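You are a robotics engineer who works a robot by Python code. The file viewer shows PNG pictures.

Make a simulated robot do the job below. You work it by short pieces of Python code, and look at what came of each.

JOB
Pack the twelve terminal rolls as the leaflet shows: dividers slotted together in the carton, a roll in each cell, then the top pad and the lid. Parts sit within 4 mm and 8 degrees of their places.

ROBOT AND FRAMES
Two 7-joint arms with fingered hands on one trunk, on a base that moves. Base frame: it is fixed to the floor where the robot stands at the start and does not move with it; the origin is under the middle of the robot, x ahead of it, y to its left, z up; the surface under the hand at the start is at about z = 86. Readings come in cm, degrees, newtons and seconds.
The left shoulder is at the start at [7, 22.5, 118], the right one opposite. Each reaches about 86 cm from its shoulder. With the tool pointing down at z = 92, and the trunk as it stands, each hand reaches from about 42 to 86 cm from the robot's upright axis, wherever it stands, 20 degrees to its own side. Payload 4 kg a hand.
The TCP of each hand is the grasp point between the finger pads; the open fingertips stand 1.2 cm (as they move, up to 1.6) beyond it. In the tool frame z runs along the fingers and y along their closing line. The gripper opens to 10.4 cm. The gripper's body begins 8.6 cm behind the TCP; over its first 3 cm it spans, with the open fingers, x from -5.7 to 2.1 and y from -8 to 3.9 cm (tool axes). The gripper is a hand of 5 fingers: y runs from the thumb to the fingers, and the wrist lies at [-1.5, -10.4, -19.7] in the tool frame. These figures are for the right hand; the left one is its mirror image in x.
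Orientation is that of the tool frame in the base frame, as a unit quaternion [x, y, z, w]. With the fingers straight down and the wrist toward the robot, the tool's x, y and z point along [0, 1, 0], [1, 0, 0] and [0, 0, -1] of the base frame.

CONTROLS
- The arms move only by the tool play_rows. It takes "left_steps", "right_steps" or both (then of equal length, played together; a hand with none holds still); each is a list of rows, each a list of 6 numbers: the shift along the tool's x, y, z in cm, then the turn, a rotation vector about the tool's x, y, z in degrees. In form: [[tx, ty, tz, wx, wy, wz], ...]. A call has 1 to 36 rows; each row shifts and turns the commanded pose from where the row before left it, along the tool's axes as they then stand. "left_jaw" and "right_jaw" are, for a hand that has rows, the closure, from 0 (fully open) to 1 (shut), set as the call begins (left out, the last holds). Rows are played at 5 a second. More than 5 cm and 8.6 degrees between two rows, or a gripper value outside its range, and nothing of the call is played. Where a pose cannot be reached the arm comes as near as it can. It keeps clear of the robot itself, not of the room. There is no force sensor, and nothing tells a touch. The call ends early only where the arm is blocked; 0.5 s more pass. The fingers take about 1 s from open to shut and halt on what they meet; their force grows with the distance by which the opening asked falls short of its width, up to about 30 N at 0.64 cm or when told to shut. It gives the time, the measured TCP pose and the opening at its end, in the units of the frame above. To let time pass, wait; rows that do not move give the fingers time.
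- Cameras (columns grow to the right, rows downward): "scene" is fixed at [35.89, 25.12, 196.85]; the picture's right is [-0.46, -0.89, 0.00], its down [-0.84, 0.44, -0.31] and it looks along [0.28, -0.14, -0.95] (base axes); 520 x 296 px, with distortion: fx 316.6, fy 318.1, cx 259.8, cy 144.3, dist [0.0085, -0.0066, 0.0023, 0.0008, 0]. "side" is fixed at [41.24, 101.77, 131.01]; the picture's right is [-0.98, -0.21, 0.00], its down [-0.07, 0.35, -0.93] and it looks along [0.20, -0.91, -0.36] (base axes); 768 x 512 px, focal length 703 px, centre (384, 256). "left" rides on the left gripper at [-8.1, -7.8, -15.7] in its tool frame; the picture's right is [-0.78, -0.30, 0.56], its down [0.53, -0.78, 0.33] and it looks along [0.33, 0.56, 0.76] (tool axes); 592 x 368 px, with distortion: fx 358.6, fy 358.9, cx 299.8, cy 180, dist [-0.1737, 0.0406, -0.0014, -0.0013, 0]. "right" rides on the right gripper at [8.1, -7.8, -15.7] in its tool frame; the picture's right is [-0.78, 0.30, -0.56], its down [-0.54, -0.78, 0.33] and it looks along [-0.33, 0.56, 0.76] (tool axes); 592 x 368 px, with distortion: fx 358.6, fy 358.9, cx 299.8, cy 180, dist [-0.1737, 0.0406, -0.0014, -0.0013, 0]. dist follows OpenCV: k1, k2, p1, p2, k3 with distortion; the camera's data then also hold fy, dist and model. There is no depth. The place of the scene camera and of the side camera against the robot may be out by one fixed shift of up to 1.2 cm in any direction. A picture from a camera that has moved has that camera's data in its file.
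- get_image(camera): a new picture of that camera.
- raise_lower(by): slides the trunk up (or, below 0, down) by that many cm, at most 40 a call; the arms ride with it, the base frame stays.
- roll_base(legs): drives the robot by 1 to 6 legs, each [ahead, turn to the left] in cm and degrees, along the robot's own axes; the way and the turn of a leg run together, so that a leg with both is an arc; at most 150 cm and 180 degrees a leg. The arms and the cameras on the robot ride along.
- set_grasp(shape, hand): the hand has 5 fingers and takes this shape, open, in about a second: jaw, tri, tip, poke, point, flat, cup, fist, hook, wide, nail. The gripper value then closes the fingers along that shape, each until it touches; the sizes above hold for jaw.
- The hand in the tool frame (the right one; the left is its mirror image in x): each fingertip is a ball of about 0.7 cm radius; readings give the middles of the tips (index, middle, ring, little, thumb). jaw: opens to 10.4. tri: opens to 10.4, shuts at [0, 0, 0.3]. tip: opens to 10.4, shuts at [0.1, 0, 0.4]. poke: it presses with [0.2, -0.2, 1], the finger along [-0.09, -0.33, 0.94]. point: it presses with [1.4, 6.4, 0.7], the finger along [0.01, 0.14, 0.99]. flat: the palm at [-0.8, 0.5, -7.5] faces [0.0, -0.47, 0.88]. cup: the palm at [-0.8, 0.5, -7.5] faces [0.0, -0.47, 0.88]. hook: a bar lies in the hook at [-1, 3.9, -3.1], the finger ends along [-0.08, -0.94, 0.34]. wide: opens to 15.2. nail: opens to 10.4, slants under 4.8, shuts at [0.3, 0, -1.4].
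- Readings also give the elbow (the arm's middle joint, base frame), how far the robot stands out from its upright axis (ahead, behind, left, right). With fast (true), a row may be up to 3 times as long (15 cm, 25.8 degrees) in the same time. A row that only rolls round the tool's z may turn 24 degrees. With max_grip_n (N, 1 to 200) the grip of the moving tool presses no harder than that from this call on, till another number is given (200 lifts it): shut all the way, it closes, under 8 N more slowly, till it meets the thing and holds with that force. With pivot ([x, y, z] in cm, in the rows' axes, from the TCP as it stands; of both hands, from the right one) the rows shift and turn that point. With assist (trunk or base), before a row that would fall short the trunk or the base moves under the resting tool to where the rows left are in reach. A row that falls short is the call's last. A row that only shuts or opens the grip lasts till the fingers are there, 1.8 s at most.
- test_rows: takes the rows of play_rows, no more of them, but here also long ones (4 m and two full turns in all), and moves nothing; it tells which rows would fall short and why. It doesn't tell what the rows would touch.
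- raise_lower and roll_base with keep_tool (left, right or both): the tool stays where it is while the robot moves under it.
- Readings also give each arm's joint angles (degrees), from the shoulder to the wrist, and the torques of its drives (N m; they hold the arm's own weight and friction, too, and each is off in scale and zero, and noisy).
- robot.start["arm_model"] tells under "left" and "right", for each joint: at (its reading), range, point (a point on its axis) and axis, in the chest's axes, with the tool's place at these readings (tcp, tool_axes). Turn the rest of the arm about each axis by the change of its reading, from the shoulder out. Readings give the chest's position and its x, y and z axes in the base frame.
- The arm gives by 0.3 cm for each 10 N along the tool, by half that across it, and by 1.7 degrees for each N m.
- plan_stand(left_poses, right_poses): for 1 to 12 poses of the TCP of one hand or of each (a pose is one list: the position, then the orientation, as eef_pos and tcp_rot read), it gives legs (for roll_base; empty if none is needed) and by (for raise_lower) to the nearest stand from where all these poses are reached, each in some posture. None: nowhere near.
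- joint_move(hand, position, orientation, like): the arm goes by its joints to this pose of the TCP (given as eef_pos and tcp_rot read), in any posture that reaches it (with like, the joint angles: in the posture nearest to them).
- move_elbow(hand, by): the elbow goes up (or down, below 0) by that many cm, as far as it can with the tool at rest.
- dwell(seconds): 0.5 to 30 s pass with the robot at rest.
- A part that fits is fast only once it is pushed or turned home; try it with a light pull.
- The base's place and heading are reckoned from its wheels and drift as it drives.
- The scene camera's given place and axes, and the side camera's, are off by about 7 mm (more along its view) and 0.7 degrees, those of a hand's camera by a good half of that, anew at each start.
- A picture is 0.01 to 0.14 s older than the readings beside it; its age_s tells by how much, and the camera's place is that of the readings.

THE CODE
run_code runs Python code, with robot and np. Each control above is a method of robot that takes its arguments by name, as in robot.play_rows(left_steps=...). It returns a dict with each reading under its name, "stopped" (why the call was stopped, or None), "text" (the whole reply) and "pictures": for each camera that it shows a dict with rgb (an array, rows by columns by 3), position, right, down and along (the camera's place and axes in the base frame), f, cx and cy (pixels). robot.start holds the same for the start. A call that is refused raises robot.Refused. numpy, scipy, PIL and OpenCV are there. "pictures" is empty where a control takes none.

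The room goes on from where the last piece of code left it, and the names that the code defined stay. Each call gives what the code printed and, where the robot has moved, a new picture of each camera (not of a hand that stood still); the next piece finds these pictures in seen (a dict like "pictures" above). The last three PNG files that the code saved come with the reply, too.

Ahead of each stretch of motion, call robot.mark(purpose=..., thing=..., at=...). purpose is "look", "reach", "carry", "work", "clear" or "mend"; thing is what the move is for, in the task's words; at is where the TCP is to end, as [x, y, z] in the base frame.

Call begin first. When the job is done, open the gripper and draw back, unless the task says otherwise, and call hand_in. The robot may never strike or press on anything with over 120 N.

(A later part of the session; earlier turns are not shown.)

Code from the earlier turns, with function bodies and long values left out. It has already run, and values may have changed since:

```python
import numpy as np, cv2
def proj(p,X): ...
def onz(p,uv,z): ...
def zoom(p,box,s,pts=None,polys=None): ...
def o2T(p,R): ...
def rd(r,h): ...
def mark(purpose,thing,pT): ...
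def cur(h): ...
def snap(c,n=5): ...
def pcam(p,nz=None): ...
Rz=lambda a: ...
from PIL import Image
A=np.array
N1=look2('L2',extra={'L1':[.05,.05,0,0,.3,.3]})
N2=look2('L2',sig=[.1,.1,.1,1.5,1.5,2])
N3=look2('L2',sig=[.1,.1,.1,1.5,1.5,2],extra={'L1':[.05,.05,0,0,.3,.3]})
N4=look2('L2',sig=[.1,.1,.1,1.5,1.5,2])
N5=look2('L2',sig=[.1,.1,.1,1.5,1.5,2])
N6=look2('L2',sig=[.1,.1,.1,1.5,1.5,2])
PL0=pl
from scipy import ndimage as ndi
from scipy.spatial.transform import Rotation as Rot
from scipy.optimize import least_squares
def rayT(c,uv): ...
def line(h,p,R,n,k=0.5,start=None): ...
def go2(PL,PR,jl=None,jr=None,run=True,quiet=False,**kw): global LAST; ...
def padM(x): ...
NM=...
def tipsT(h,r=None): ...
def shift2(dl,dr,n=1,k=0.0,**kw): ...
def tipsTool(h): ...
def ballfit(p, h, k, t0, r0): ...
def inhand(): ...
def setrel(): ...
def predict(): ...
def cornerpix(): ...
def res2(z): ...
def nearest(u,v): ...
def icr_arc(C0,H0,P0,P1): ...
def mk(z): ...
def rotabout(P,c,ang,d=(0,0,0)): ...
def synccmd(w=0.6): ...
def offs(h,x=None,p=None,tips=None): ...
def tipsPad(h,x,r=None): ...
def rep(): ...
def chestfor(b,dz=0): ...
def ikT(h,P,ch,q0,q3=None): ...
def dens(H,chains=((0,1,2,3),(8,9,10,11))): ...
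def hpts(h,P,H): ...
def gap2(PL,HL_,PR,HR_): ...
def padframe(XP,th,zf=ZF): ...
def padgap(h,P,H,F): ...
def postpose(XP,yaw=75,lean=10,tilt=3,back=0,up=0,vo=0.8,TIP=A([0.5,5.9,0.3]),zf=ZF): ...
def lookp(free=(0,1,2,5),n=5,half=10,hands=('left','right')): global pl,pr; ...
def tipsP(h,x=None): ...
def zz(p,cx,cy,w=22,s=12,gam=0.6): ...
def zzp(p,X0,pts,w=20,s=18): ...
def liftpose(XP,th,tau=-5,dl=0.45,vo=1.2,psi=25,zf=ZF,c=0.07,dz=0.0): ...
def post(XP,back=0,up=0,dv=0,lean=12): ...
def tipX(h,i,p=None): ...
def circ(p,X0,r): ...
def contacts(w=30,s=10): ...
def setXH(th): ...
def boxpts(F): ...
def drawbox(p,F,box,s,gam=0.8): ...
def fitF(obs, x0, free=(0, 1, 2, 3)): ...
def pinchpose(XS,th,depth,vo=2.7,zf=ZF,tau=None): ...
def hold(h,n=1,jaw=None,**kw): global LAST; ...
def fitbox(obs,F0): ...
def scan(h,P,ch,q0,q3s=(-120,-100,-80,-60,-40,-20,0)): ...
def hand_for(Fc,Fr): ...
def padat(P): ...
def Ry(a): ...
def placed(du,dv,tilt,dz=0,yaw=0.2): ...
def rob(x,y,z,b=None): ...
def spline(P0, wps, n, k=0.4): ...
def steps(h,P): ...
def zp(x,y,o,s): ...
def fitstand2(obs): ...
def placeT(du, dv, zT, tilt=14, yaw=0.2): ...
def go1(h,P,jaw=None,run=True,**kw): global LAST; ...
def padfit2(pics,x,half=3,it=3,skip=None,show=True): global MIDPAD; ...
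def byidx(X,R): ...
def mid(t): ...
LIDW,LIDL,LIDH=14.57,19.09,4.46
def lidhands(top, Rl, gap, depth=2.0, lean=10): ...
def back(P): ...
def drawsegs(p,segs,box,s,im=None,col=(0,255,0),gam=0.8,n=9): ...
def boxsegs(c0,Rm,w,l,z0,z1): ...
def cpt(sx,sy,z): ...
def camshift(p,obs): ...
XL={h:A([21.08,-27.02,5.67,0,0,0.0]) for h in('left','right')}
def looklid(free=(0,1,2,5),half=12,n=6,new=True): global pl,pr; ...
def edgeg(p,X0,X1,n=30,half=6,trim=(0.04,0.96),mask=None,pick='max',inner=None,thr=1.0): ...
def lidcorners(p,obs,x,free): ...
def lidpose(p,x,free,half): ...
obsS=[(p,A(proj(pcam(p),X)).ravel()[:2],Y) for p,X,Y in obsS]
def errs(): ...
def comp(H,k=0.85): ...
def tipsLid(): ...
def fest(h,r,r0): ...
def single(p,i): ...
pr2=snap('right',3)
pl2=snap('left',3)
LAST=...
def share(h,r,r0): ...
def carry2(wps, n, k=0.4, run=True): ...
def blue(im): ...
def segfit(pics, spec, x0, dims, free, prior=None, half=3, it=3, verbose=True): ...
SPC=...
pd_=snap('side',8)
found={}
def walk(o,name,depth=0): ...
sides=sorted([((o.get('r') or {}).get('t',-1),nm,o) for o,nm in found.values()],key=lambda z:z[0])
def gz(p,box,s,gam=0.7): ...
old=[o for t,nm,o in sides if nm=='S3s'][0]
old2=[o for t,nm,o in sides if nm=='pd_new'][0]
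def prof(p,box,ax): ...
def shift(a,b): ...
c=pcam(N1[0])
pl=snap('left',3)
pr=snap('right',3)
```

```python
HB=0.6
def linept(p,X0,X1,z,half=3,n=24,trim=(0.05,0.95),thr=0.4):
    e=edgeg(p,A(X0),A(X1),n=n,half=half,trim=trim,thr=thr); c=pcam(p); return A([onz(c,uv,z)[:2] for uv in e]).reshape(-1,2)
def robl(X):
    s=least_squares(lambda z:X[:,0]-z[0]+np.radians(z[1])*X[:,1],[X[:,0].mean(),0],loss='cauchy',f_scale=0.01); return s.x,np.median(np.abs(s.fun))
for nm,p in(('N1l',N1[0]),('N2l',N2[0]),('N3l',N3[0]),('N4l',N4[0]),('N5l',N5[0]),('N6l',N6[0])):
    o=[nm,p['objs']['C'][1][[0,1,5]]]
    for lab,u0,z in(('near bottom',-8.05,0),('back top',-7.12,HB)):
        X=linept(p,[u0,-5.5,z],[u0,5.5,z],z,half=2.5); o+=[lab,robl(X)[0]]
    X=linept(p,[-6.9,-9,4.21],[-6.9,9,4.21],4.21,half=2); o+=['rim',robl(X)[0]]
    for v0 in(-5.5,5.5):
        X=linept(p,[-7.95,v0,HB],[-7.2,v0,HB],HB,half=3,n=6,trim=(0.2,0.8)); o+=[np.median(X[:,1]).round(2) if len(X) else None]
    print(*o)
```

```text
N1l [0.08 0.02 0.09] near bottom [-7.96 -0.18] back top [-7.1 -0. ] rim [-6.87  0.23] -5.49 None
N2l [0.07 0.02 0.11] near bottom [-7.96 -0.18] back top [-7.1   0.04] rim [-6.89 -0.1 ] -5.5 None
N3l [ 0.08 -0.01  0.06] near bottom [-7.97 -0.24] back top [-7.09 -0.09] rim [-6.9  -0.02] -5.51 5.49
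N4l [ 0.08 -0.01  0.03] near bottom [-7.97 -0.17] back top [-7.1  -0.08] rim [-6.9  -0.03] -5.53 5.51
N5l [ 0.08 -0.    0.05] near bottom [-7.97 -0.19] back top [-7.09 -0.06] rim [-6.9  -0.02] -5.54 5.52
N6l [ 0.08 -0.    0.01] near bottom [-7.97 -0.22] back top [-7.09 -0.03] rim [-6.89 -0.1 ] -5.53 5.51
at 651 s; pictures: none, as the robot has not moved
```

```python
def ridge(p,X0,X1,n=30,half=6,trim=(0.08,0.92)):
    c=pcam(p); im=np.asarray(p['rgb'],float)[...,0]; res=[]; mask=NM.get(p['cam'])
    for t in np.linspace(*trim,n):
        X=A(X0)*(1-t)+A(X1)*t; X2=X+(A(X1)-A(X0))*0.01; dv=X-A(c['position'])
        if dv@A(c['along'])/np.linalg.norm(dv)<0.62: continue
        a=A(proj(c,X)).ravel()[:2]; d=A(proj(c,X2)).ravel()[:2]-a; d/=np.linalg.norm(d); nrm=A([-d[1],d[0]])
        s=np.arange(-half,half+0.01,0.25); P=a[None]+s[:,None]*nrm[None]
        if (P<2).any() or (P[:,0]>im.shape[1]-3).any() or (P[:,1]>im.shape[0]-3).any(): continue
        v=np.mean([ndi.map_coordinates(im,[P[:,1]+o*d[1],P[:,0]+o*d[0]],order=1) for o in(-1,0,1)],0); v=v-np.percentile(v,30); i=v.argmax()
        if v[i]<20 or i<6 or i>len(s)-7: continue
        w=np.clip(v-0.5*v[i],0,None)*(np.abs(s-s[i])<4); res.append(a+(s*w).sum()/w.sum()*nrm)
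    return A(res).reshape(-1,2)
def frame_obs(p,x,FW_,FL_,half):
    M=padM(x); Cn=[x[:3]+M@A([sx*FW_,sy*FL_,0]) for sx,sy in((1,1),(1,-1),(-1,-1),(-1,1))]; c=pcam(p); o=[]
    for (i,j),ax,sg in(((0,1),0,1),((1,2),1,-1),((2,3),0,-1),((3,0),1,1)):
        e=ridge(p,Cn[i],Cn[j],half=half)
        if len(e)>3: o.append((A([rayT(c,uv) for uv in e]),ax,sg))
    return o
def inplane(p,x,D):
    M=padM(x); Cc=(A(pcam(p)['position'])-x[:3])@M; Dd=D@M; return Cc+Dd*(-Cc[2]/Dd[:,2:3])
for p in (obsS[0][0],obsS[4][0]):
    x,info=lidpose(p,[21.08,-27.02,5.67,0,0,0],(0,1,2,5),4); print(x,[(ax,sg,len(D),round(float(np.median(inplane(p,x,D)[:,ax])),3)) for D,ax,sg in frame_obs(p,x,6.4,8.65,9)])
```

```text
[ 21.03 -27.04   5.64   0.     0.    -0.11] [(0, 1, 30, 6.203), (0, -1, 16, -6.271), (1, 1, 30, 8.582)]
[ 21.13 -27.     5.62   0.     0.     0.11] [(0, 1, 30, 6.211), (1, -1, 30, -8.609), (0, -1, 20, -6.285), (1, 1, 9, 8.553)]
at 651 s; pictures: none, as the robot has not moved
```

```python
FWd,FLd=6.243,8.59
def lidframe(p,x,prior=0.5,half=9):
    x=A(x,float).copy()
    for k in range(3):
        obs=frame_obs(p,x,FWd,FLd,half if k==0 else 5)
        def f(y): return np.r_[np.concatenate([(inplane(p,y,D)[:,ax]-sg*(FWd,FLd)[ax]+(0.015,0.01)[ax])/np.sqrt(len(D))*4 for D,ax,sg in obs])/0.015,y[3]/prior,y[4]/prior]
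        s=least_squares(f,x,loss='soft_l1'); x=s.x
    return x,[(len(D),round(float(np.std(inplane(p,x,D)[:,ax])),3)) for D,ax,sg in obs]
BAT={'left':[-7.75,0,5.5],'right':[-7.75,0,-5.5]}
def batten(p):
    h=p['cam']; u0,yw,v0=BAT[h]
    for half in(5,2.5):
        va,vb=(v0-0.3,v0-10.5) if h=='left' else (v0+0.3,v0+10.5)
        X=linept(p,[u0-np.radians(yw)*va,va,0.3],[u0-np.radians(yw)*vb,vb,0.3],0.3,half=half,n=40,trim=(0,1)); (u0,yw),sd=robl(X)
    for half in(6,2.5):
        ue=u0-np.radians(yw)*v0; E=linept(p,[ue+0.08,v0,HB],[ue+0.42,v0,HB],HB,half=half,n=5,trim=(0.1,0.9)); v0=float(np.median(E[:,1]))
    BAT[h]=[u0,yw,v0]
    yaw=yw+0.1; e0=-5.53 if h=='right' else 5.51
    Pe=A([u0-np.radians(yw)*v0,v0]); return np.r_[Pe+Rz(yaw)[:2,:2]@A([8.05,-e0]),yaw],(len(X),round(sd,3),round(float(np.std(E[:,1])),3))
def lidoff(new=True,n=2):
    global pl,pr
    if new: pl=snap('left',n); pr=snap('right',n)
    out=[]
    for h,p in(('left',pl),('right',pr)):
        x,i1=lidframe(p,XL[h]); XL[h]=x; cb,i2=batten(p); rim=x[:3]-LIDH*padM(x)[:,2]
        o=np.r_[rim[:2]-cb[:2],x[5]-cb[2]]; out.append(o); print(h,'lid',x,'carton',cb,'rim offset',o,i1,i2)
    return A(out)
o=lidoff()
ims=[]
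for p,box in((pl,(432,268,592,368)),(pr,(0,258,160,358))):
    u0,yw,v0=BAT[p['cam']]; ims.append(drawsegs(p,[([u0-np.radians(yw)*5.5,5.5,0.3],[u0+np.radians(yw)*5.5,-5.5,0.3]),([u0-np.radians(yw)*v0,v0,HB],[u0+0.5-np.radians(yw)*v0,v0,HB])],box,7,col=(255,0,0)))
Image.fromarray(np.vstack(ims)).save('a.png')
```

```text
left lid [ 0.05 -0.06 12.16 -0.44 -0.13  0.99] carton [0.25 0.04 0.03] rim offset [-0.18 -0.13  0.95] [(26, 0.003), (16, 0.002), (30, 0.001)] (35, np.float64(0.009), 0.002)
right lid [-0.07 -0.07 12.24 -0.54 -0.27  1.05] carton [ 0.15 -0.05  0.23] rim offset [-0.2  -0.07  0.82] [(26, 0.002), (30, 0.002), (18, 0.001), (4, 0.0)] (38, np.float64(0.006), 0.01)
at 654 s; pictures: a.png
```

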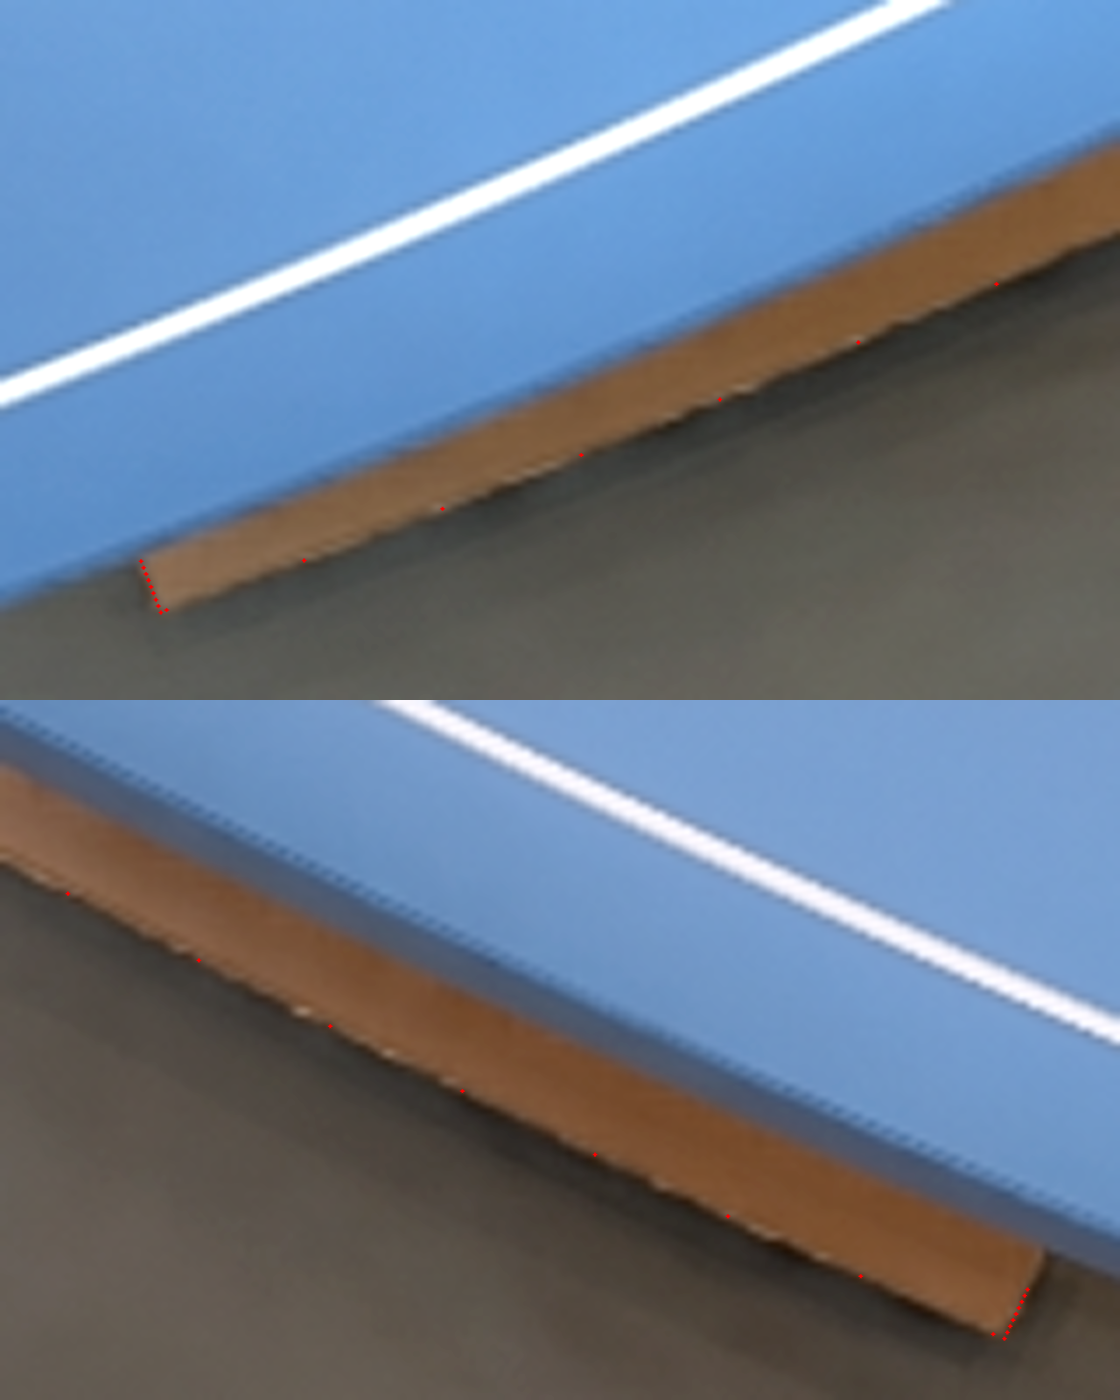

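```python
def lidmove(d,yaw=0,roll=0,pitch=0,start=None):
    top=(XL['left'][:3]+XL['right'][:3])/2; c0=top-A([0,0,LIDH]); Rr=Rot.from_euler('xyz',[roll,pitch,yaw],degrees=True).as_matrix()
    return {h:(c0+Rr@(cur(h)[0]-c0)+A(d,float),Rr@cur(h)[1]) for h in('left','right')}
m=o.mean(0)
W1=lidmove([-m[0],-m[1],-0.7],-m[2],0.5,0.15); W2=lidmove([-m[0],-m[1],-3.0],-m[2],0.5,0.15)
P={h:line(h,*W1[h],2,0)+line(h,*W2[h],4,0.4,start=W1[h]) for h in W1}
mark('carry','lid',W2['left'][0]-A([0,0,2.9]))
r=go2(P['left'],P['right'])
for h in XL: XL[h]=XL[h]+A([-m[0],-m[1],-3.0,0.5,0.15,-m[2]])
o=lidoff(); pd_=snap('side',3)
Image.fromarray(gz(pd_,(340,230,520,365),6)).save('a.png')
print([A(LAST[h+'_fingertips'])[[0,4]].ravel() for h in('left','right')])
```

```text
left t 656.1 at [ 0.4  10.57  7.5 ] rot [-8.99  0.63  3.27] err [0.62 0.86 0.22] [0.3  0.62 0.83] w 9.07 elbow [-29.  35.  23.] q [83.1, 86.3, -73.9, 126.3, 72.7, -67.5, 53.6]  
right t 656.1 at [-0.18 -9.94  7.42] rot [10.33  0.16 -0.95] err [-0.12 -0.03  0.08] [-0.06  0.26 -0.64] w 9.35 elbow [ -9. -47.  23.] q [90.2, 4.6, -82.8, 103.3, -126.0, 90.9, -83.4]  
Traceback (most recent call last):
  File "code344", line 10, in <module>
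    o=lidoff(); pd_=snap('side',3)
  File "code343", line 25, in lidoff
    x,i1=lidframe(p,XL[h]); XL[h]=x; cb,i2=batten(p); rim=x[:3]-LIDH*padM(x)[:,2]
         ~~~~~~~~^^^^^^^^^
  File "code343", line 7, in lidframe
    s=least_squares(f,x,loss='soft_l1'); x=s.x
  File "code343", line 6, in f
    def f(y): return np.r_[np.concatenate([(inplane(p,y,D)[:,ax]-sg*(FWd,FLd)[ax]+(0.015,0.01)[ax])/np.sqrt(len(D))*4 for D,ax,sg in obs])/0.015,y[3]/prior,y[4]/prior]
                           ~~~~~~~~~~~~~~^^^^^^^^^^^^^^^^^^^^^^^^^^^^^^^^^^^^^^^^^^^^^^^^^^^^^^^^^^^^^^^^^^^^^^^^^^^^^^^^^^^^^^^^^^^^^^^^^
ValueError: need at least one array to concatenate
at 657 s; pictures: scene, right, left, side
```

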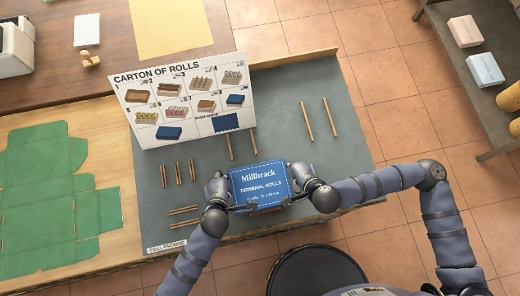

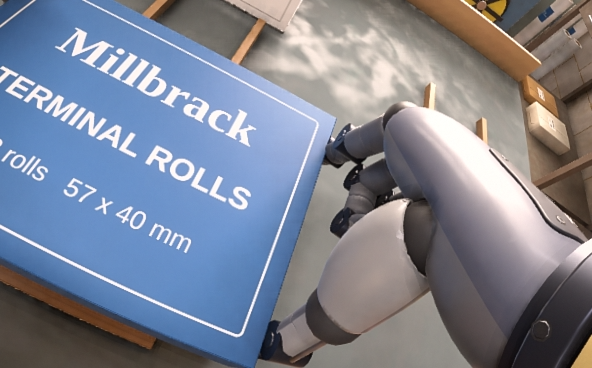

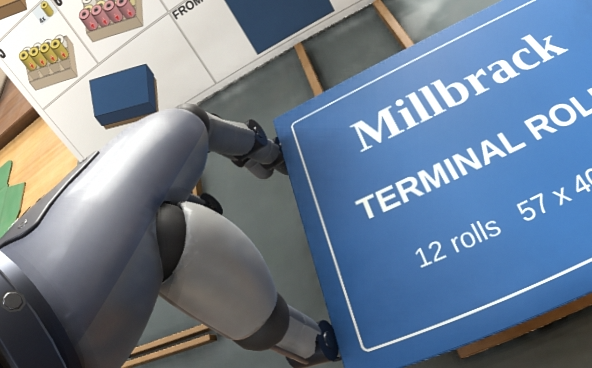

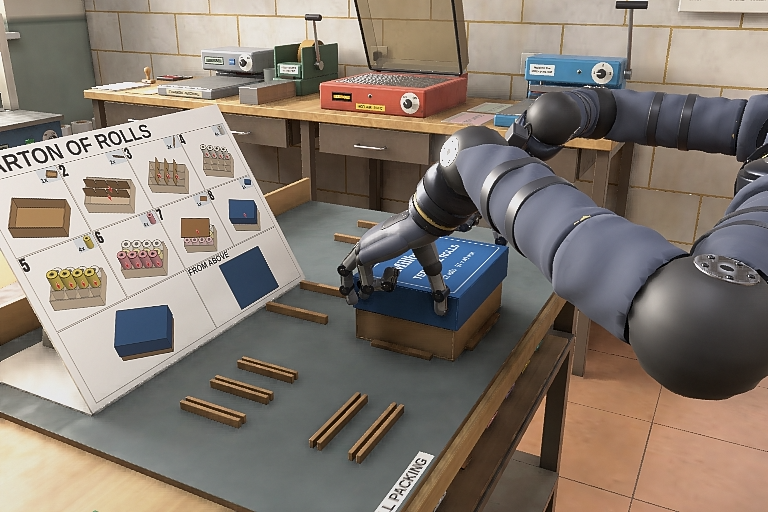

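```python
print(XL)
pl=snap('left',2); pr=snap('right',2); pd_=snap('side',3)
for h,p,cn,uv in(('left',pl,(1,1),(273.5,120)),('right',pr,(1,-1),(336,117))):
    X=onz(pcam(p),uv,9.2); XL[h]=np.r_[X[:2]-A([cn[0]*LIDW/2,cn[1]*LIDL/2]),9.2,0,0,0.1]; print(XL[h])
o=lidoff(new=False)
Image.fromarray(gz(pd_,(340,230,520,365),6)).save('a.png')
print([A(LAST[h+'_fingertips'])[[0,4]].ravel() for h in('left','right')])
```

```text
{'left': array([0.24, 0.05, 9.16, 0.06, 0.02, 0.1 ]), 'right': array([ 0.12,  0.03,  9.24, -0.04, -0.12,  0.16])}
[-0.37  0.1   9.2   0.    0.    0.1 ]
[0.09 0.2  9.2  0.   0.   0.1 ]
Traceback (most recent call last):
  File "code345", line 5, in <module>
    o=lidoff(new=False)
  File "code343", line 25, in lidoff
    x,i1=lidframe(p,XL[h]); XL[h]=x; cb,i2=batten(p); rim=x[:3]-LIDH*padM(x)[:,2]
         ~~~~~~~~^^^^^^^^^
  File "code343", line 7, in lidframe
    s=least_squares(f,x,loss='soft_l1'); x=s.x
  File "code343", line 6, in f
    def f(y): return np.r_[np.concatenate([(inplane(p,y,D)[:,ax]-sg*(FWd,FLd)[ax]+(0.015,0.01)[ax])/np.sqrt(len(D))*4 for D,ax,sg in obs])/0.015,y[3]/prior,y[4]/prior]
                           ~~~~~~~~~~~~~~^^^^^^^^^^^^^^^^^^^^^^^^^^^^^^^^^^^^^^^^^^^^^^^^^^^^^^^^^^^^^^^^^^^^^^^^^^^^^^^^^^^^^^^^^^^^^^^^^
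ValueError: need at least one array to concatenate
at 661 s; pictures: none, as the robot has not moved
```

```python
for h,p in(('left',pl),('right',pr)):
    print(h,[(len(D),ax,sg,round(float(np.median(inplane(p,XL[h],D)[:,ax])),2)) for D,ax,sg in frame_obs(p,XL[h],FWd,FLd,14)], np.asarray(p['rgb']).dtype, np.asarray(p['rgb']).max())
ims=[drawsegs(p,boxsegs(XL[h][:3],padM(XL[h]),2*FWd,2*FLd,-1,0)[::3],(0,0,592,368),2,col=(255,0,0),gam=1) for h,p in(('left',pl),('right',pr))]
Image.fromarray(np.vstack(ims)).save('a.png')
Image.fromarray(gz(pd_,(340,230,520,365),6)).save('b.png')
```

```text
left [(24, 0, 1, 6.42), (15, 0, -1, -5.95), (30, 1, 1, 8.69)] uint8 255
right [(24, 0, 1, 6.15), (30, 1, -1, -8.55), (18, 0, -1, -6.36)] uint8 255
at 661 s; pictures: a.png, b.png
```

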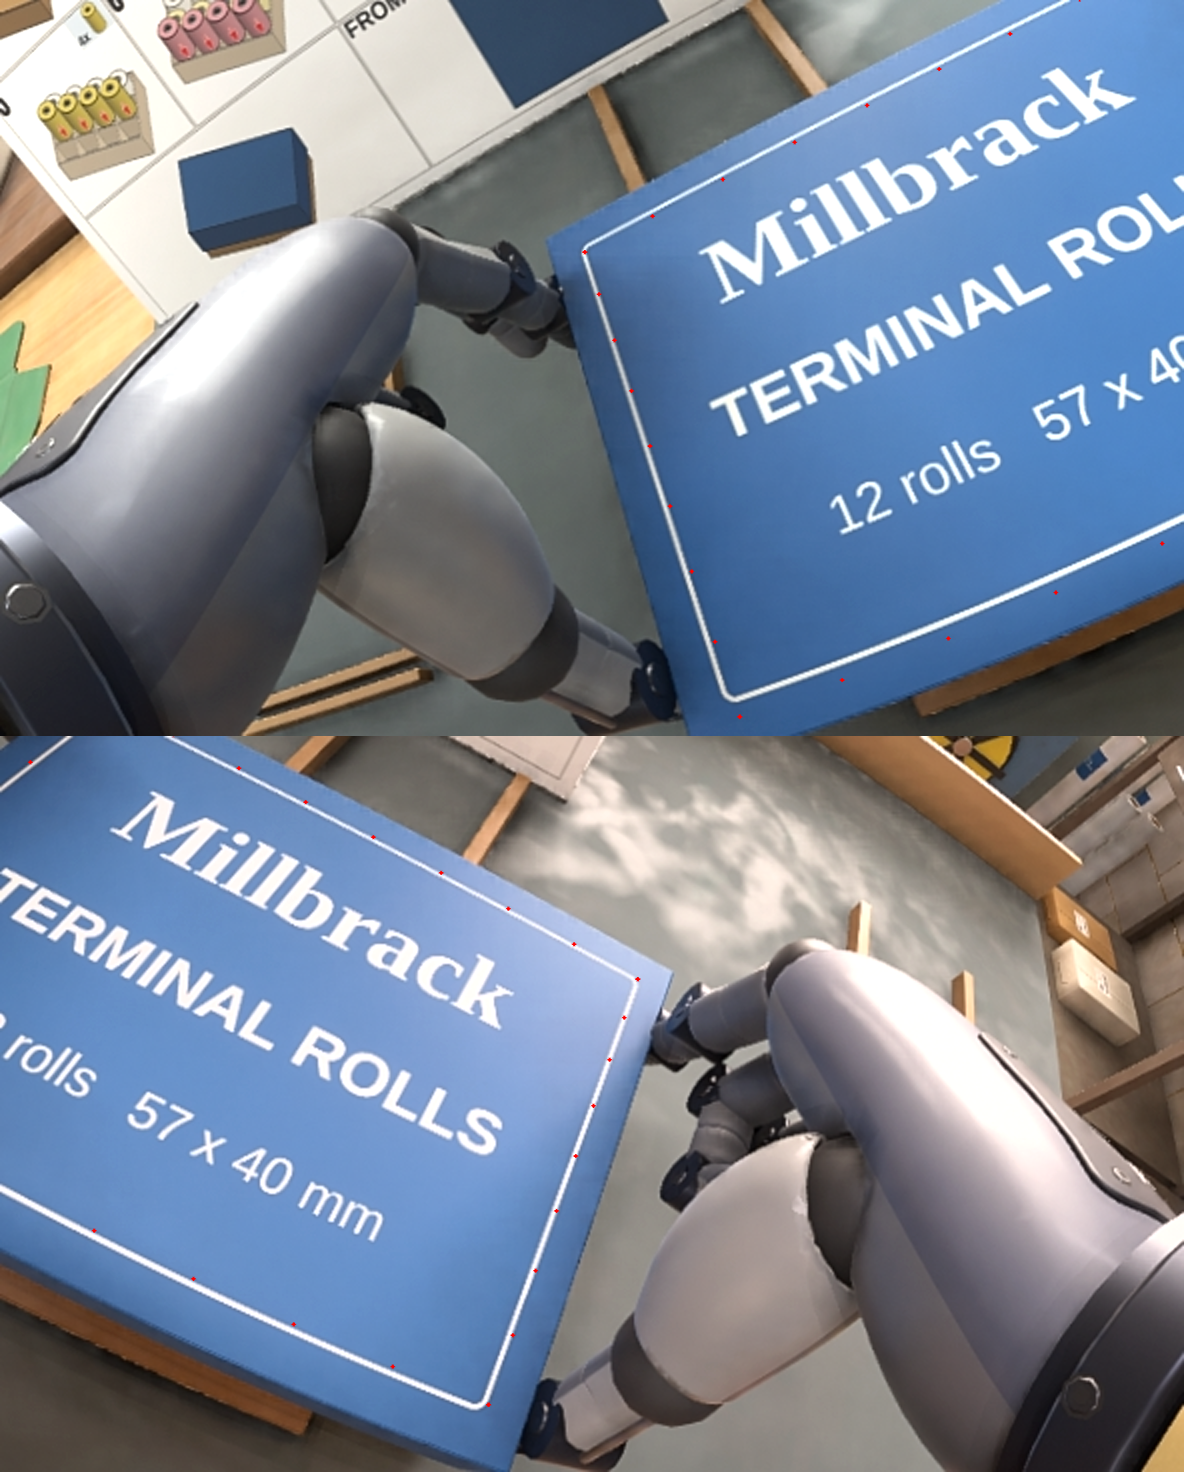

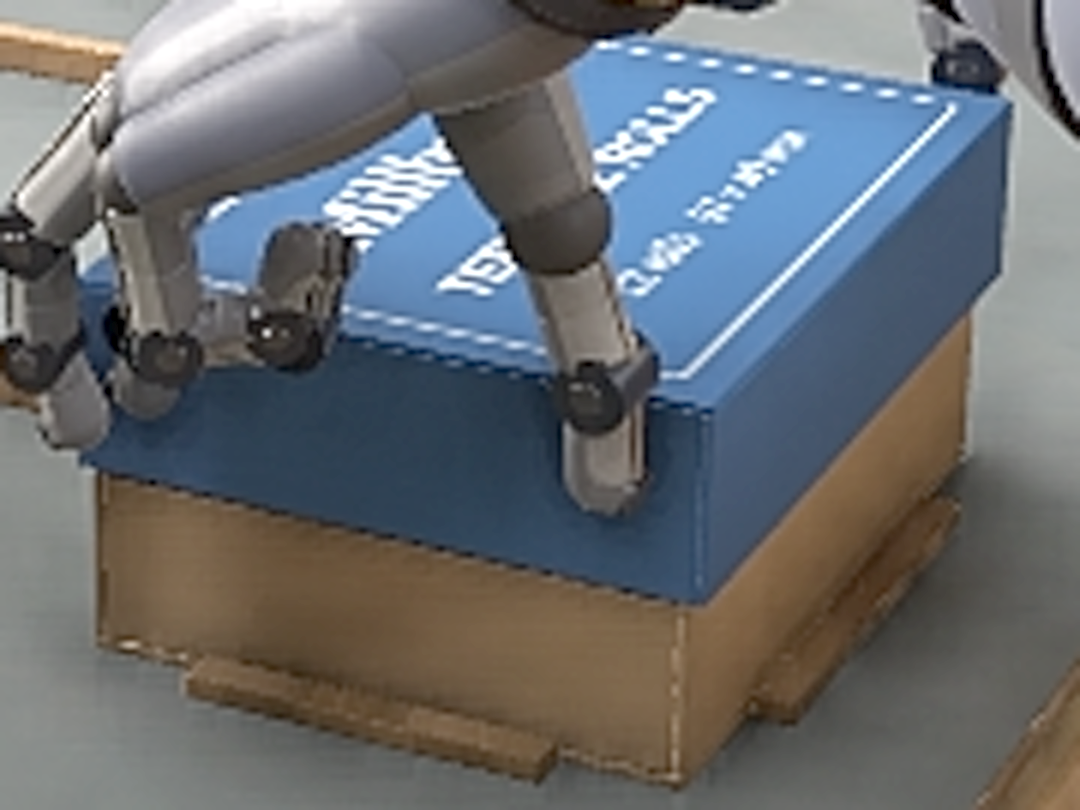

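```python
def lidframe(p,x,prior=0.5,half=14):
    x=A(x,float).copy()
    for k in range(4):
        obs=frame_obs(p,x,FWd,FLd,(half,9,5,5)[k]); fr_=[0,1,2,5] if k==0 else [0,1,2,3,4,5]
        def f(z):
            y=x.copy(); y[fr_]=z; return np.r_[np.concatenate([(inplane(p,y,D)[:,ax]-sg*(FWd,FLd)[ax]+(0.015,0.01)[ax])/np.sqrt(len(D))*4 for D,ax,sg in obs])/0.015,y[3]/prior,y[4]/prior]
        s=least_squares(f,x[fr_],loss='linear' if k==0 else 'soft_l1'); x[fr_]=s.x
    return x,[(len(D),round(float(np.std(inplane(p,x,D)[:,ax])),3)) for D,ax,sg in obs]
XL['left']=A([-0.1,0.15,9.2,0,0,0.1]); XL['right']=A([0.0,0.25,9.2,0,0,0.1])
o=lidoff(new=False); o=lidoff()
```

```text
left lid [-0.09  0.26  9.09 -0.68 -0.05 -0.46] carton [ 0.03  0.16 -0.03] rim offset [-0.11  0.04 -0.44] [(26, 0.002), (16, 0.002), (30, 0.001)] (29, np.float64(0.008), 0.012)
right lid [ 0.01  0.26  9.17 -0.82 -0.18 -0.37] carton [0.13 0.09 0.11] rim offset [-0.1   0.11 -0.48] [(26, 0.003), (30, 0.001), (18, 0.001), (4, 0.0)] (36, np.float64(0.008), 0.008)
left lid [-0.12  0.27  9.09 -0.69  0.04 -0.31] carton [0.04 0.17 0.05] rim offset [-0.16  0.04 -0.37] [(26, 0.002), (16, 0.001), (30, 0.001)] (29, np.float64(0.007), 0.014)
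right lid [-0.04  0.26  9.16 -0.8  -0.11 -0.27] carton [0.11 0.09 0.16] rim offset [-0.14  0.11 -0.43] [(26, 0.002), (30, 0.001), (18, 0.001), (4, 0.001)] (36, np.float64(0.009), 0.008)
at 664 s; pictures: none, as the robot has not moved
```

```python
for p in (obsS[0][0],obsS[4][0]): print(p['cam'],lidframe(p,[21.08,-27.02,5.67,0,0,0])[0])
print(lidframe(pl2,[21.42,-26.9,5.67,0,0,0])[0],lidframe(pr2,[21.42,-26.98,5.67,0,0,0])[0])
def step(dz,gain=1.0,n=2):
    global o
    m=o.mean(0)*gain; ro=np.mean([XL[h][3] for h in XL]); pi=np.mean([XL[h][4] for h in XL])
    W=lidmove([-m[0],-m[1],dz],-m[2],-ro*0.8,-pi*0.5)
    r=go2(line('left',*W['left'],n,0),line('right',*W['right'],n,0),quiet=True)
    for h in XL: XL[h]=XL[h]+A([-m[0],-m[1],dz,-ro*0.8,-pi*0.5,-m[2]])
    o=lidoff(n=1); print('t',r['t'],'mean',o.mean(0),'rim z',np.mean([XL[h][2] for h in XL])-LIDH,'tcp',[o2T(*rd(LAST,h))[0] for h in XL])
o=lidoff(n=1)
step(-0.15)
```

```text
left [ 21.02 -27.04   5.61   0.04  -0.03  -0.07]
right [ 21.11 -27.     5.61  -0.14  -0.11   0.02]
[ 21.38 -26.92   5.47  -0.48   0.09  -0.3 ] [ 21.44 -26.93   5.69  -0.48   0.02  -0.19]
left lid [-0.11  0.27  9.09 -0.7   0.01 -0.41] carton [0.02 0.19 0.11] rim offset [-0.13  0.03 -0.51] [(26, 0.002), (16, 0.001), (30, 0.001)] (29, np.float64(0.008), 0.014)
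right lid [ 0.01  0.27  9.16 -0.83 -0.13 -0.37] carton [0.12 0.08 0.1 ] rim offset [-0.11  0.13 -0.47] [(26, 0.003), (30, 0.001), (18, 0.001), (4, 0.0)] (36, np.float64(0.008), 0.009)
left lid [ 0.12  0.02  8.93 -0.23  0.1  -0.09] carton [ 0.13  0.07 -0.07] rim offset [-0.02 -0.07 -0.02] [(26, 0.002), (16, 0.001), (30, 0.001)] (30, np.float64(0.007), 0.001)
right lid [ 0.16 -0.06  8.97 -0.16  0.07 -0.11] carton [ 0.15 -0.07 -0.  ] rim offset [ 0.01 -0.   -0.11] [(26, 0.003), (30, 0.001), (18, 0.001), (4, 0.0)] (34, np.float64(0.01), 0.001)
t 669.2 mean [-0.   -0.04 -0.06] rim z 4.491652754975921 tcp [array([ 0.4 , 10.57,  7.42]), array([  0.12, -10.06,   7.26])]
at 670 s; pictures: scene, side
```

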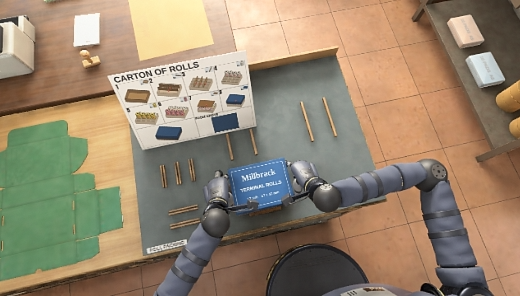

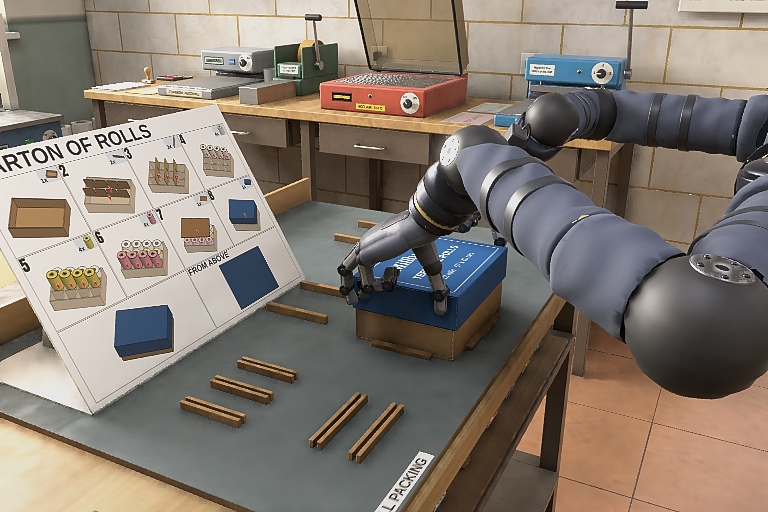

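```python
o=lidoff(n=1)
if np.abs(o.mean(0)[:2]).max()<0.09 and abs(o.mean(0)[2])<0.3:
    mark('work','lid',cur('left')[0]-A([0,0,2.7]))
    R1lid=LAST
    step(-0.8,gain=0.8,n=3)
    print([fest(h,LAST,R1lid) for h in XL])
    pd_=snap('side',1); Image.fromarray(gz(pd_,(340,230,520,365),6)).save('a.png')
```

```text
left lid [ 0.11  0.    8.89 -0.12  0.06 -0.24] carton [ 0.12  0.07 -0.03] rim offset [-0.02 -0.07 -0.22] [(26, 0.003), (16, 0.001), (30, 0.001)] (30, np.float64(0.008), 0.005)
right lid [ 0.2  -0.06  8.94 -0.19 -0.14 -0.29] carton [ 0.15 -0.08 -0.07] rim offset [ 0.06  0.01 -0.22] [(26, 0.003), (30, 0.001), (18, 0.001), (4, 0.0)] (35, np.float64(0.008), 0.003)
left lid [ 0.09  0.04  8.08 -0.22 -0.11  0.13] carton [ 0.1   0.04 -0.05] rim offset [-0.01 -0.01  0.19] [(25, 0.002), (16, 0.002), (30, 0.001)] (29, np.float64(0.008), 0.01)
right lid [ 0.1   0.09  8.13 -0.27 -0.29  0.03] carton [0.12 0.02 0.03] rim offset [0.   0.06 0.  ] [(26, 0.003), (30, 0.001), (18, 0.001), (4, 0.0)] (34, np.float64(0.008), 0.007)
t 673.8 mean [-0.    0.02  0.09] rim z 3.644217013641499 tcp [array([ 0.22, 10.61,  6.54]), array([  0.04, -10.19,   6.36])]
[array([ 0.13,  0.87, -0.29]), array([ 0.17, -0.64, -0.15])]
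at 676 s; pictures: scene, right, left, side, a.png
```

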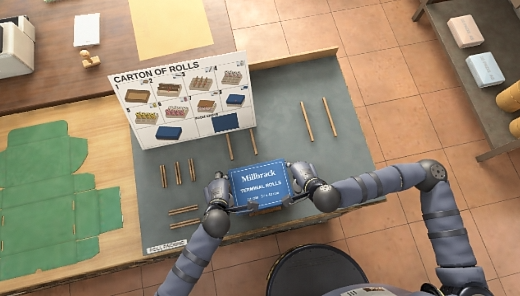

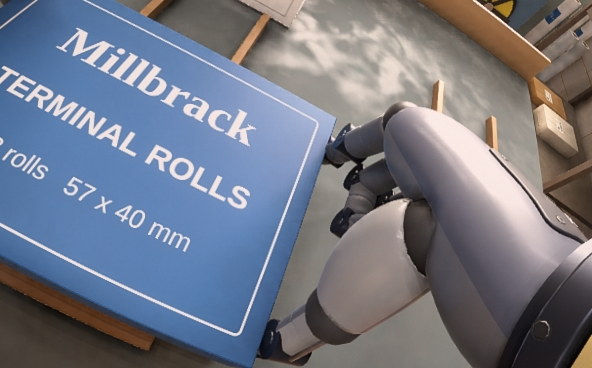

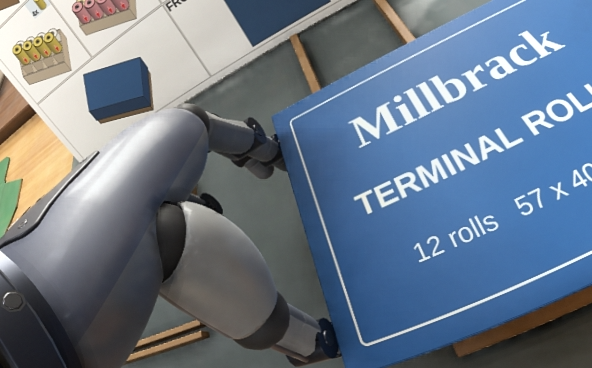

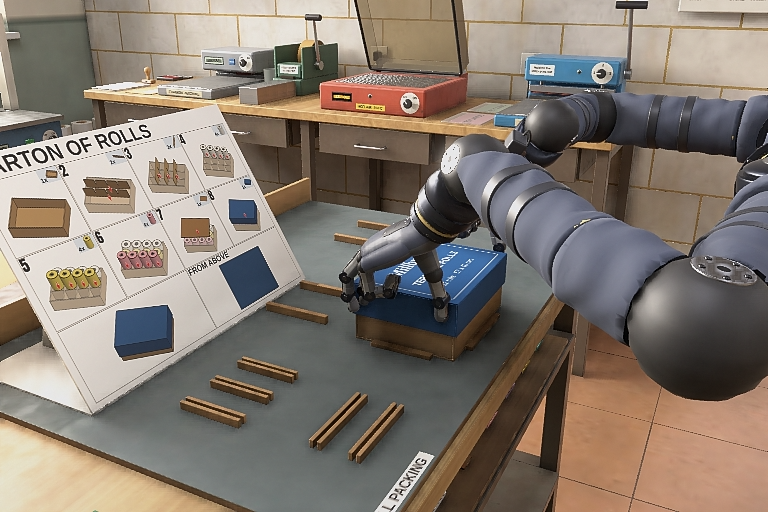

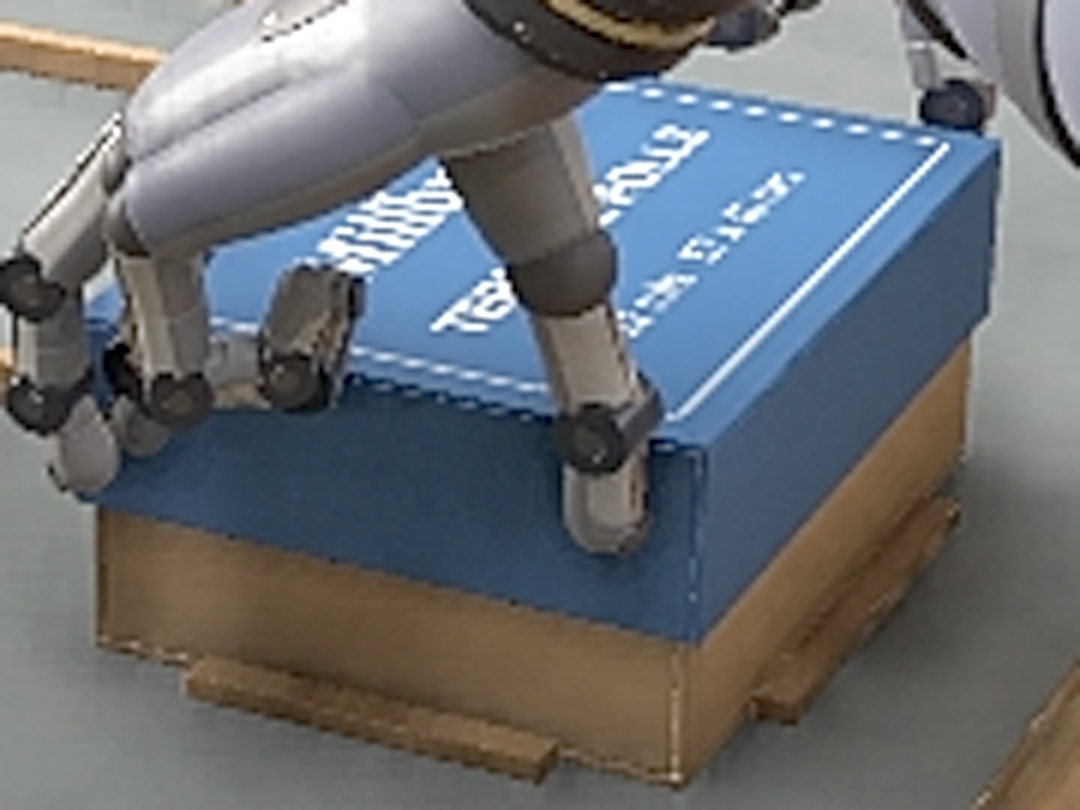

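```python
mark('work','lid',cur('left')[0]-A([0,0,2.05]))
shift2([0,0,-2.05],[0,0,-2.08],n=6,k=0.3)
print([fest(h,LAST,R1lid) for h in XL])
for h in XL: XL[h]=XL[h]+A([0,0,-1.8,0,0,0])
o=lidoff(n=1); tipsLid()
pd_=snap('side',1); Image.fromarray(gz(pd_,(340,230,520,365),6)).save('a.png')
```

```text
left t 678.5 at [ 0.29 10.56  4.83] rot [-8.55  0.46  3.53] err [0.52 0.94 0.43] [0.01 0.42 0.43] w 9.04 elbow [-29.  35.  22.] q [79.8, 86.6, -75.9, 127.3, 68.1, -64.0, 55.9]  
right t 678.5 at [  0.01 -10.15   4.65] rot [11.34 -0.09 -0.17] err [-0.15 -0.15  0.47] [ 0.22 -0.04 -0.53] w 9.32 elbow [ -9. -47.  21.] q [87.4, 5.8, -85.5, 104.2, -129.4, 87.5, -82.5]  
[array([-0.47, -0.09, -2.26]), array([-0.83, -0.84, -2.83])]
left lid [ 0.04 -0.01  6.43  0.03  0.01  0.04] carton [0.04 0.05 0.13] rim offset [-0.01 -0.05 -0.08] [(26, 0.002), (16, 0.001), (30, 0.001)] (27, np.float64(0.004), 0.008)
right lid [ 0.18  0.13  6.44  0.02 -0.11  0.08] carton [0.19 0.1  0.16] rim offset [-0.    0.03 -0.08] [(26, 0.003), (30, 0.001), (18, 0.001), (4, 0.0)] (31, np.float64(0.005), 0.002)
left u [ 5.23 -5.37] z [-2.03 -1.65] gap [-0.13 -0.17] tips [-0.7   5.07  0.51 -0.06 -5.51  0.13] tq [5.29, -3.31, 4.18, 3.19, 1.05, 1.36, 0.1]
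right u [ 5.79 -5.79] z [-2.09 -1.95] gap [-0.16 -0.22] tips [-0.01  5.95  0.22 -0.06 -5.63  0.07] tq [12.67, -3.98, 7.14, 1.48, -0.55, -2.21, 0.05]
at 681 s; pictures: scene, right, left, side, a.png
```

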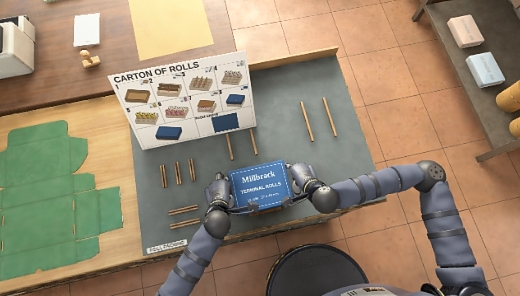

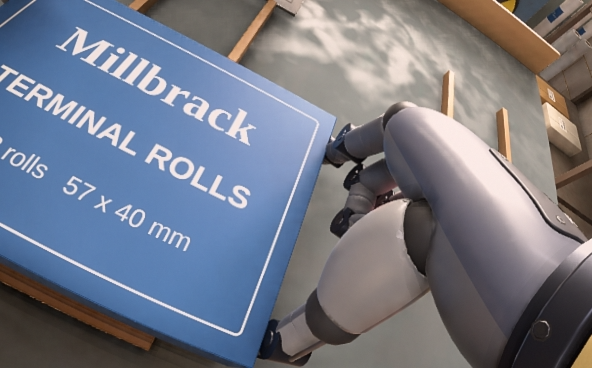

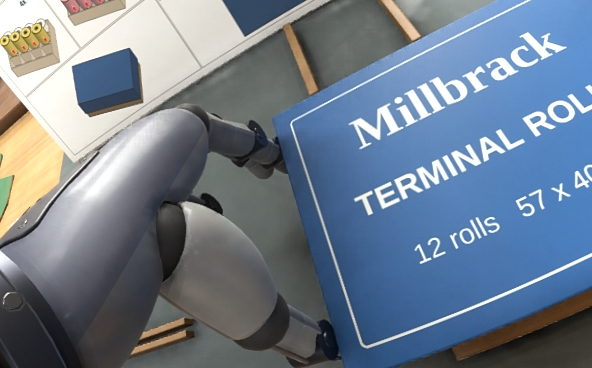

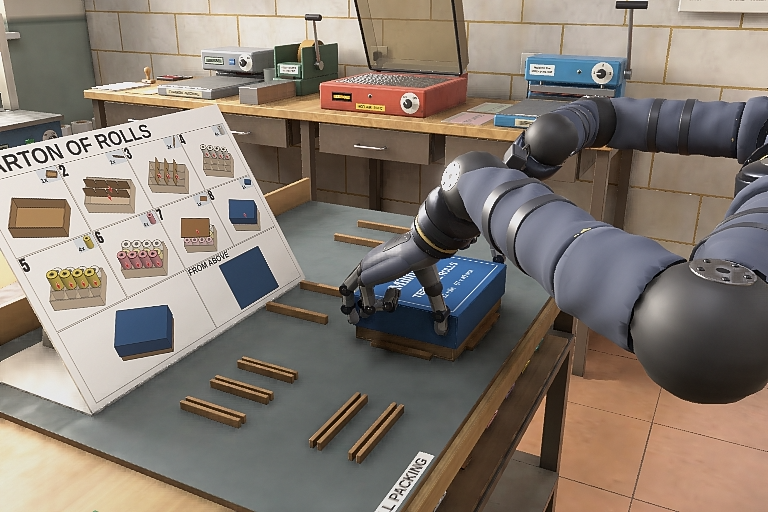

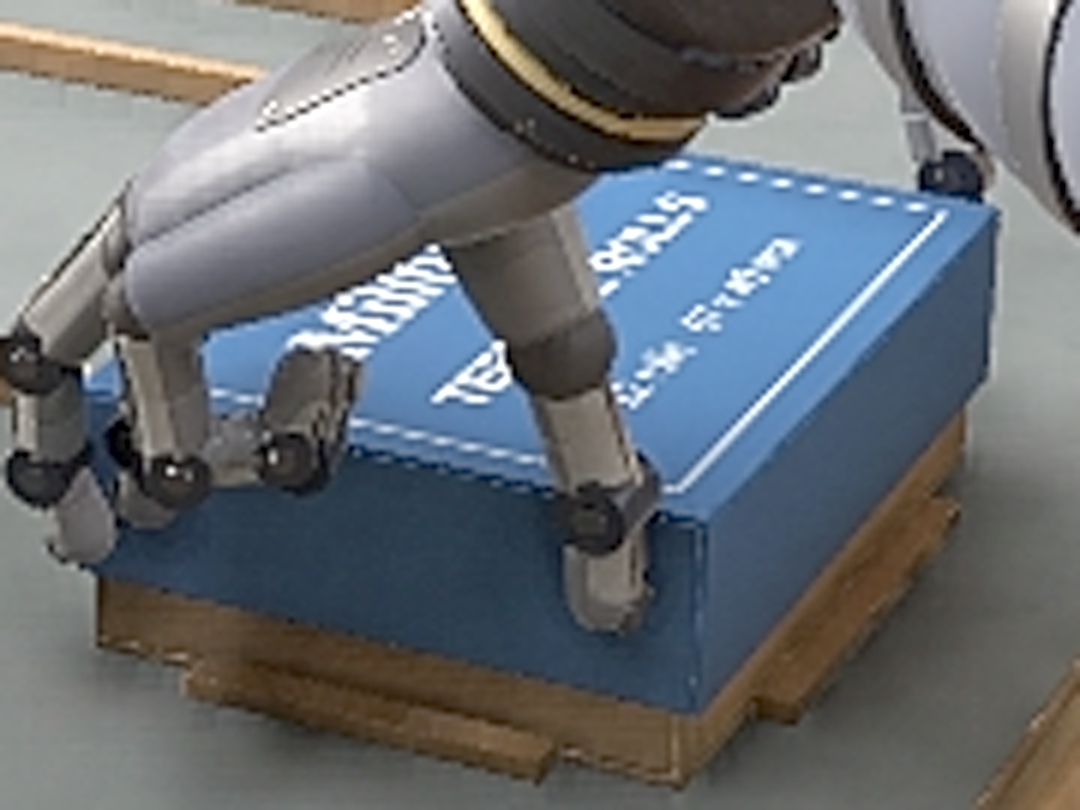

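```python
pd0=pd_
mark('work','lid',cur('left')[0]-A([0,0,0.4]))
shift2([0,-0.1,-0.4],[0,0.1,-0.4],n=2)
print([fest(h,LAST,R1lid) for h in XL])
o=lidoff(n=1); pd_=snap('side',2)
for nm,box,ax in(('left rim',(400,333,420,347),1),('near rim',(470,316,480,342),1),('batten',(395,344,410,362),1)):
    print(nm,[round(shift(a,b),2) for a,b in zip(prof(pd0,box,ax),prof(pd_,box,ax))])
```

```text
left t 682.1 at [ 0.28 10.54  4.6 ] rot [-8.69  0.28  3.55] err [0.51 1.01 0.6 ] [-0.12  0.23  0.45] w 9.04 elbow [-29.  35.  22.] q [79.3, 86.6, -76.2, 127.4, 67.2, -63.4, 56.4]  
right t 682.1 at [  0.06 -10.02   4.29] rot [11.29 -0.33 -0.26] err [-0.1  -0.12  0.51] [ 0.17 -0.28 -0.62] w 9.33 elbow [ -9. -47.  21.] q [87.1, 5.8, -85.9, 104.1, -129.9, 87.1, -82.4]  
[array([-0.25, -1.36, -5.08]), array([ 0.22,  0.57, -5.93])]
left lid [ 0.02  0.17  6.35  0.1  -0.02  0.06] carton [0.03 0.26 0.17] rim offset [-0.01 -0.09 -0.11] [(25, 0.002), (16, 0.001), (30, 0.001)] (25, np.float64(0.007), 0.005)
right lid [0.09 0.09 6.44 0.01 0.04 0.13] carton [0.09 0.08 0.29] rim offset [ 0.    0.01 -0.16] [(25, 0.003), (30, 0.001), (18, 0.001)] (31, np.float64(0.007), 0.005)
left rim [np.float64(0.02), np.float64(0.04)]
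near rim [np.float64(-0.06), np.float64(-0.56)]
batten [np.float64(0.08), np.float64(0.0)]
at 685 s; pictures: scene, right, left, side
```

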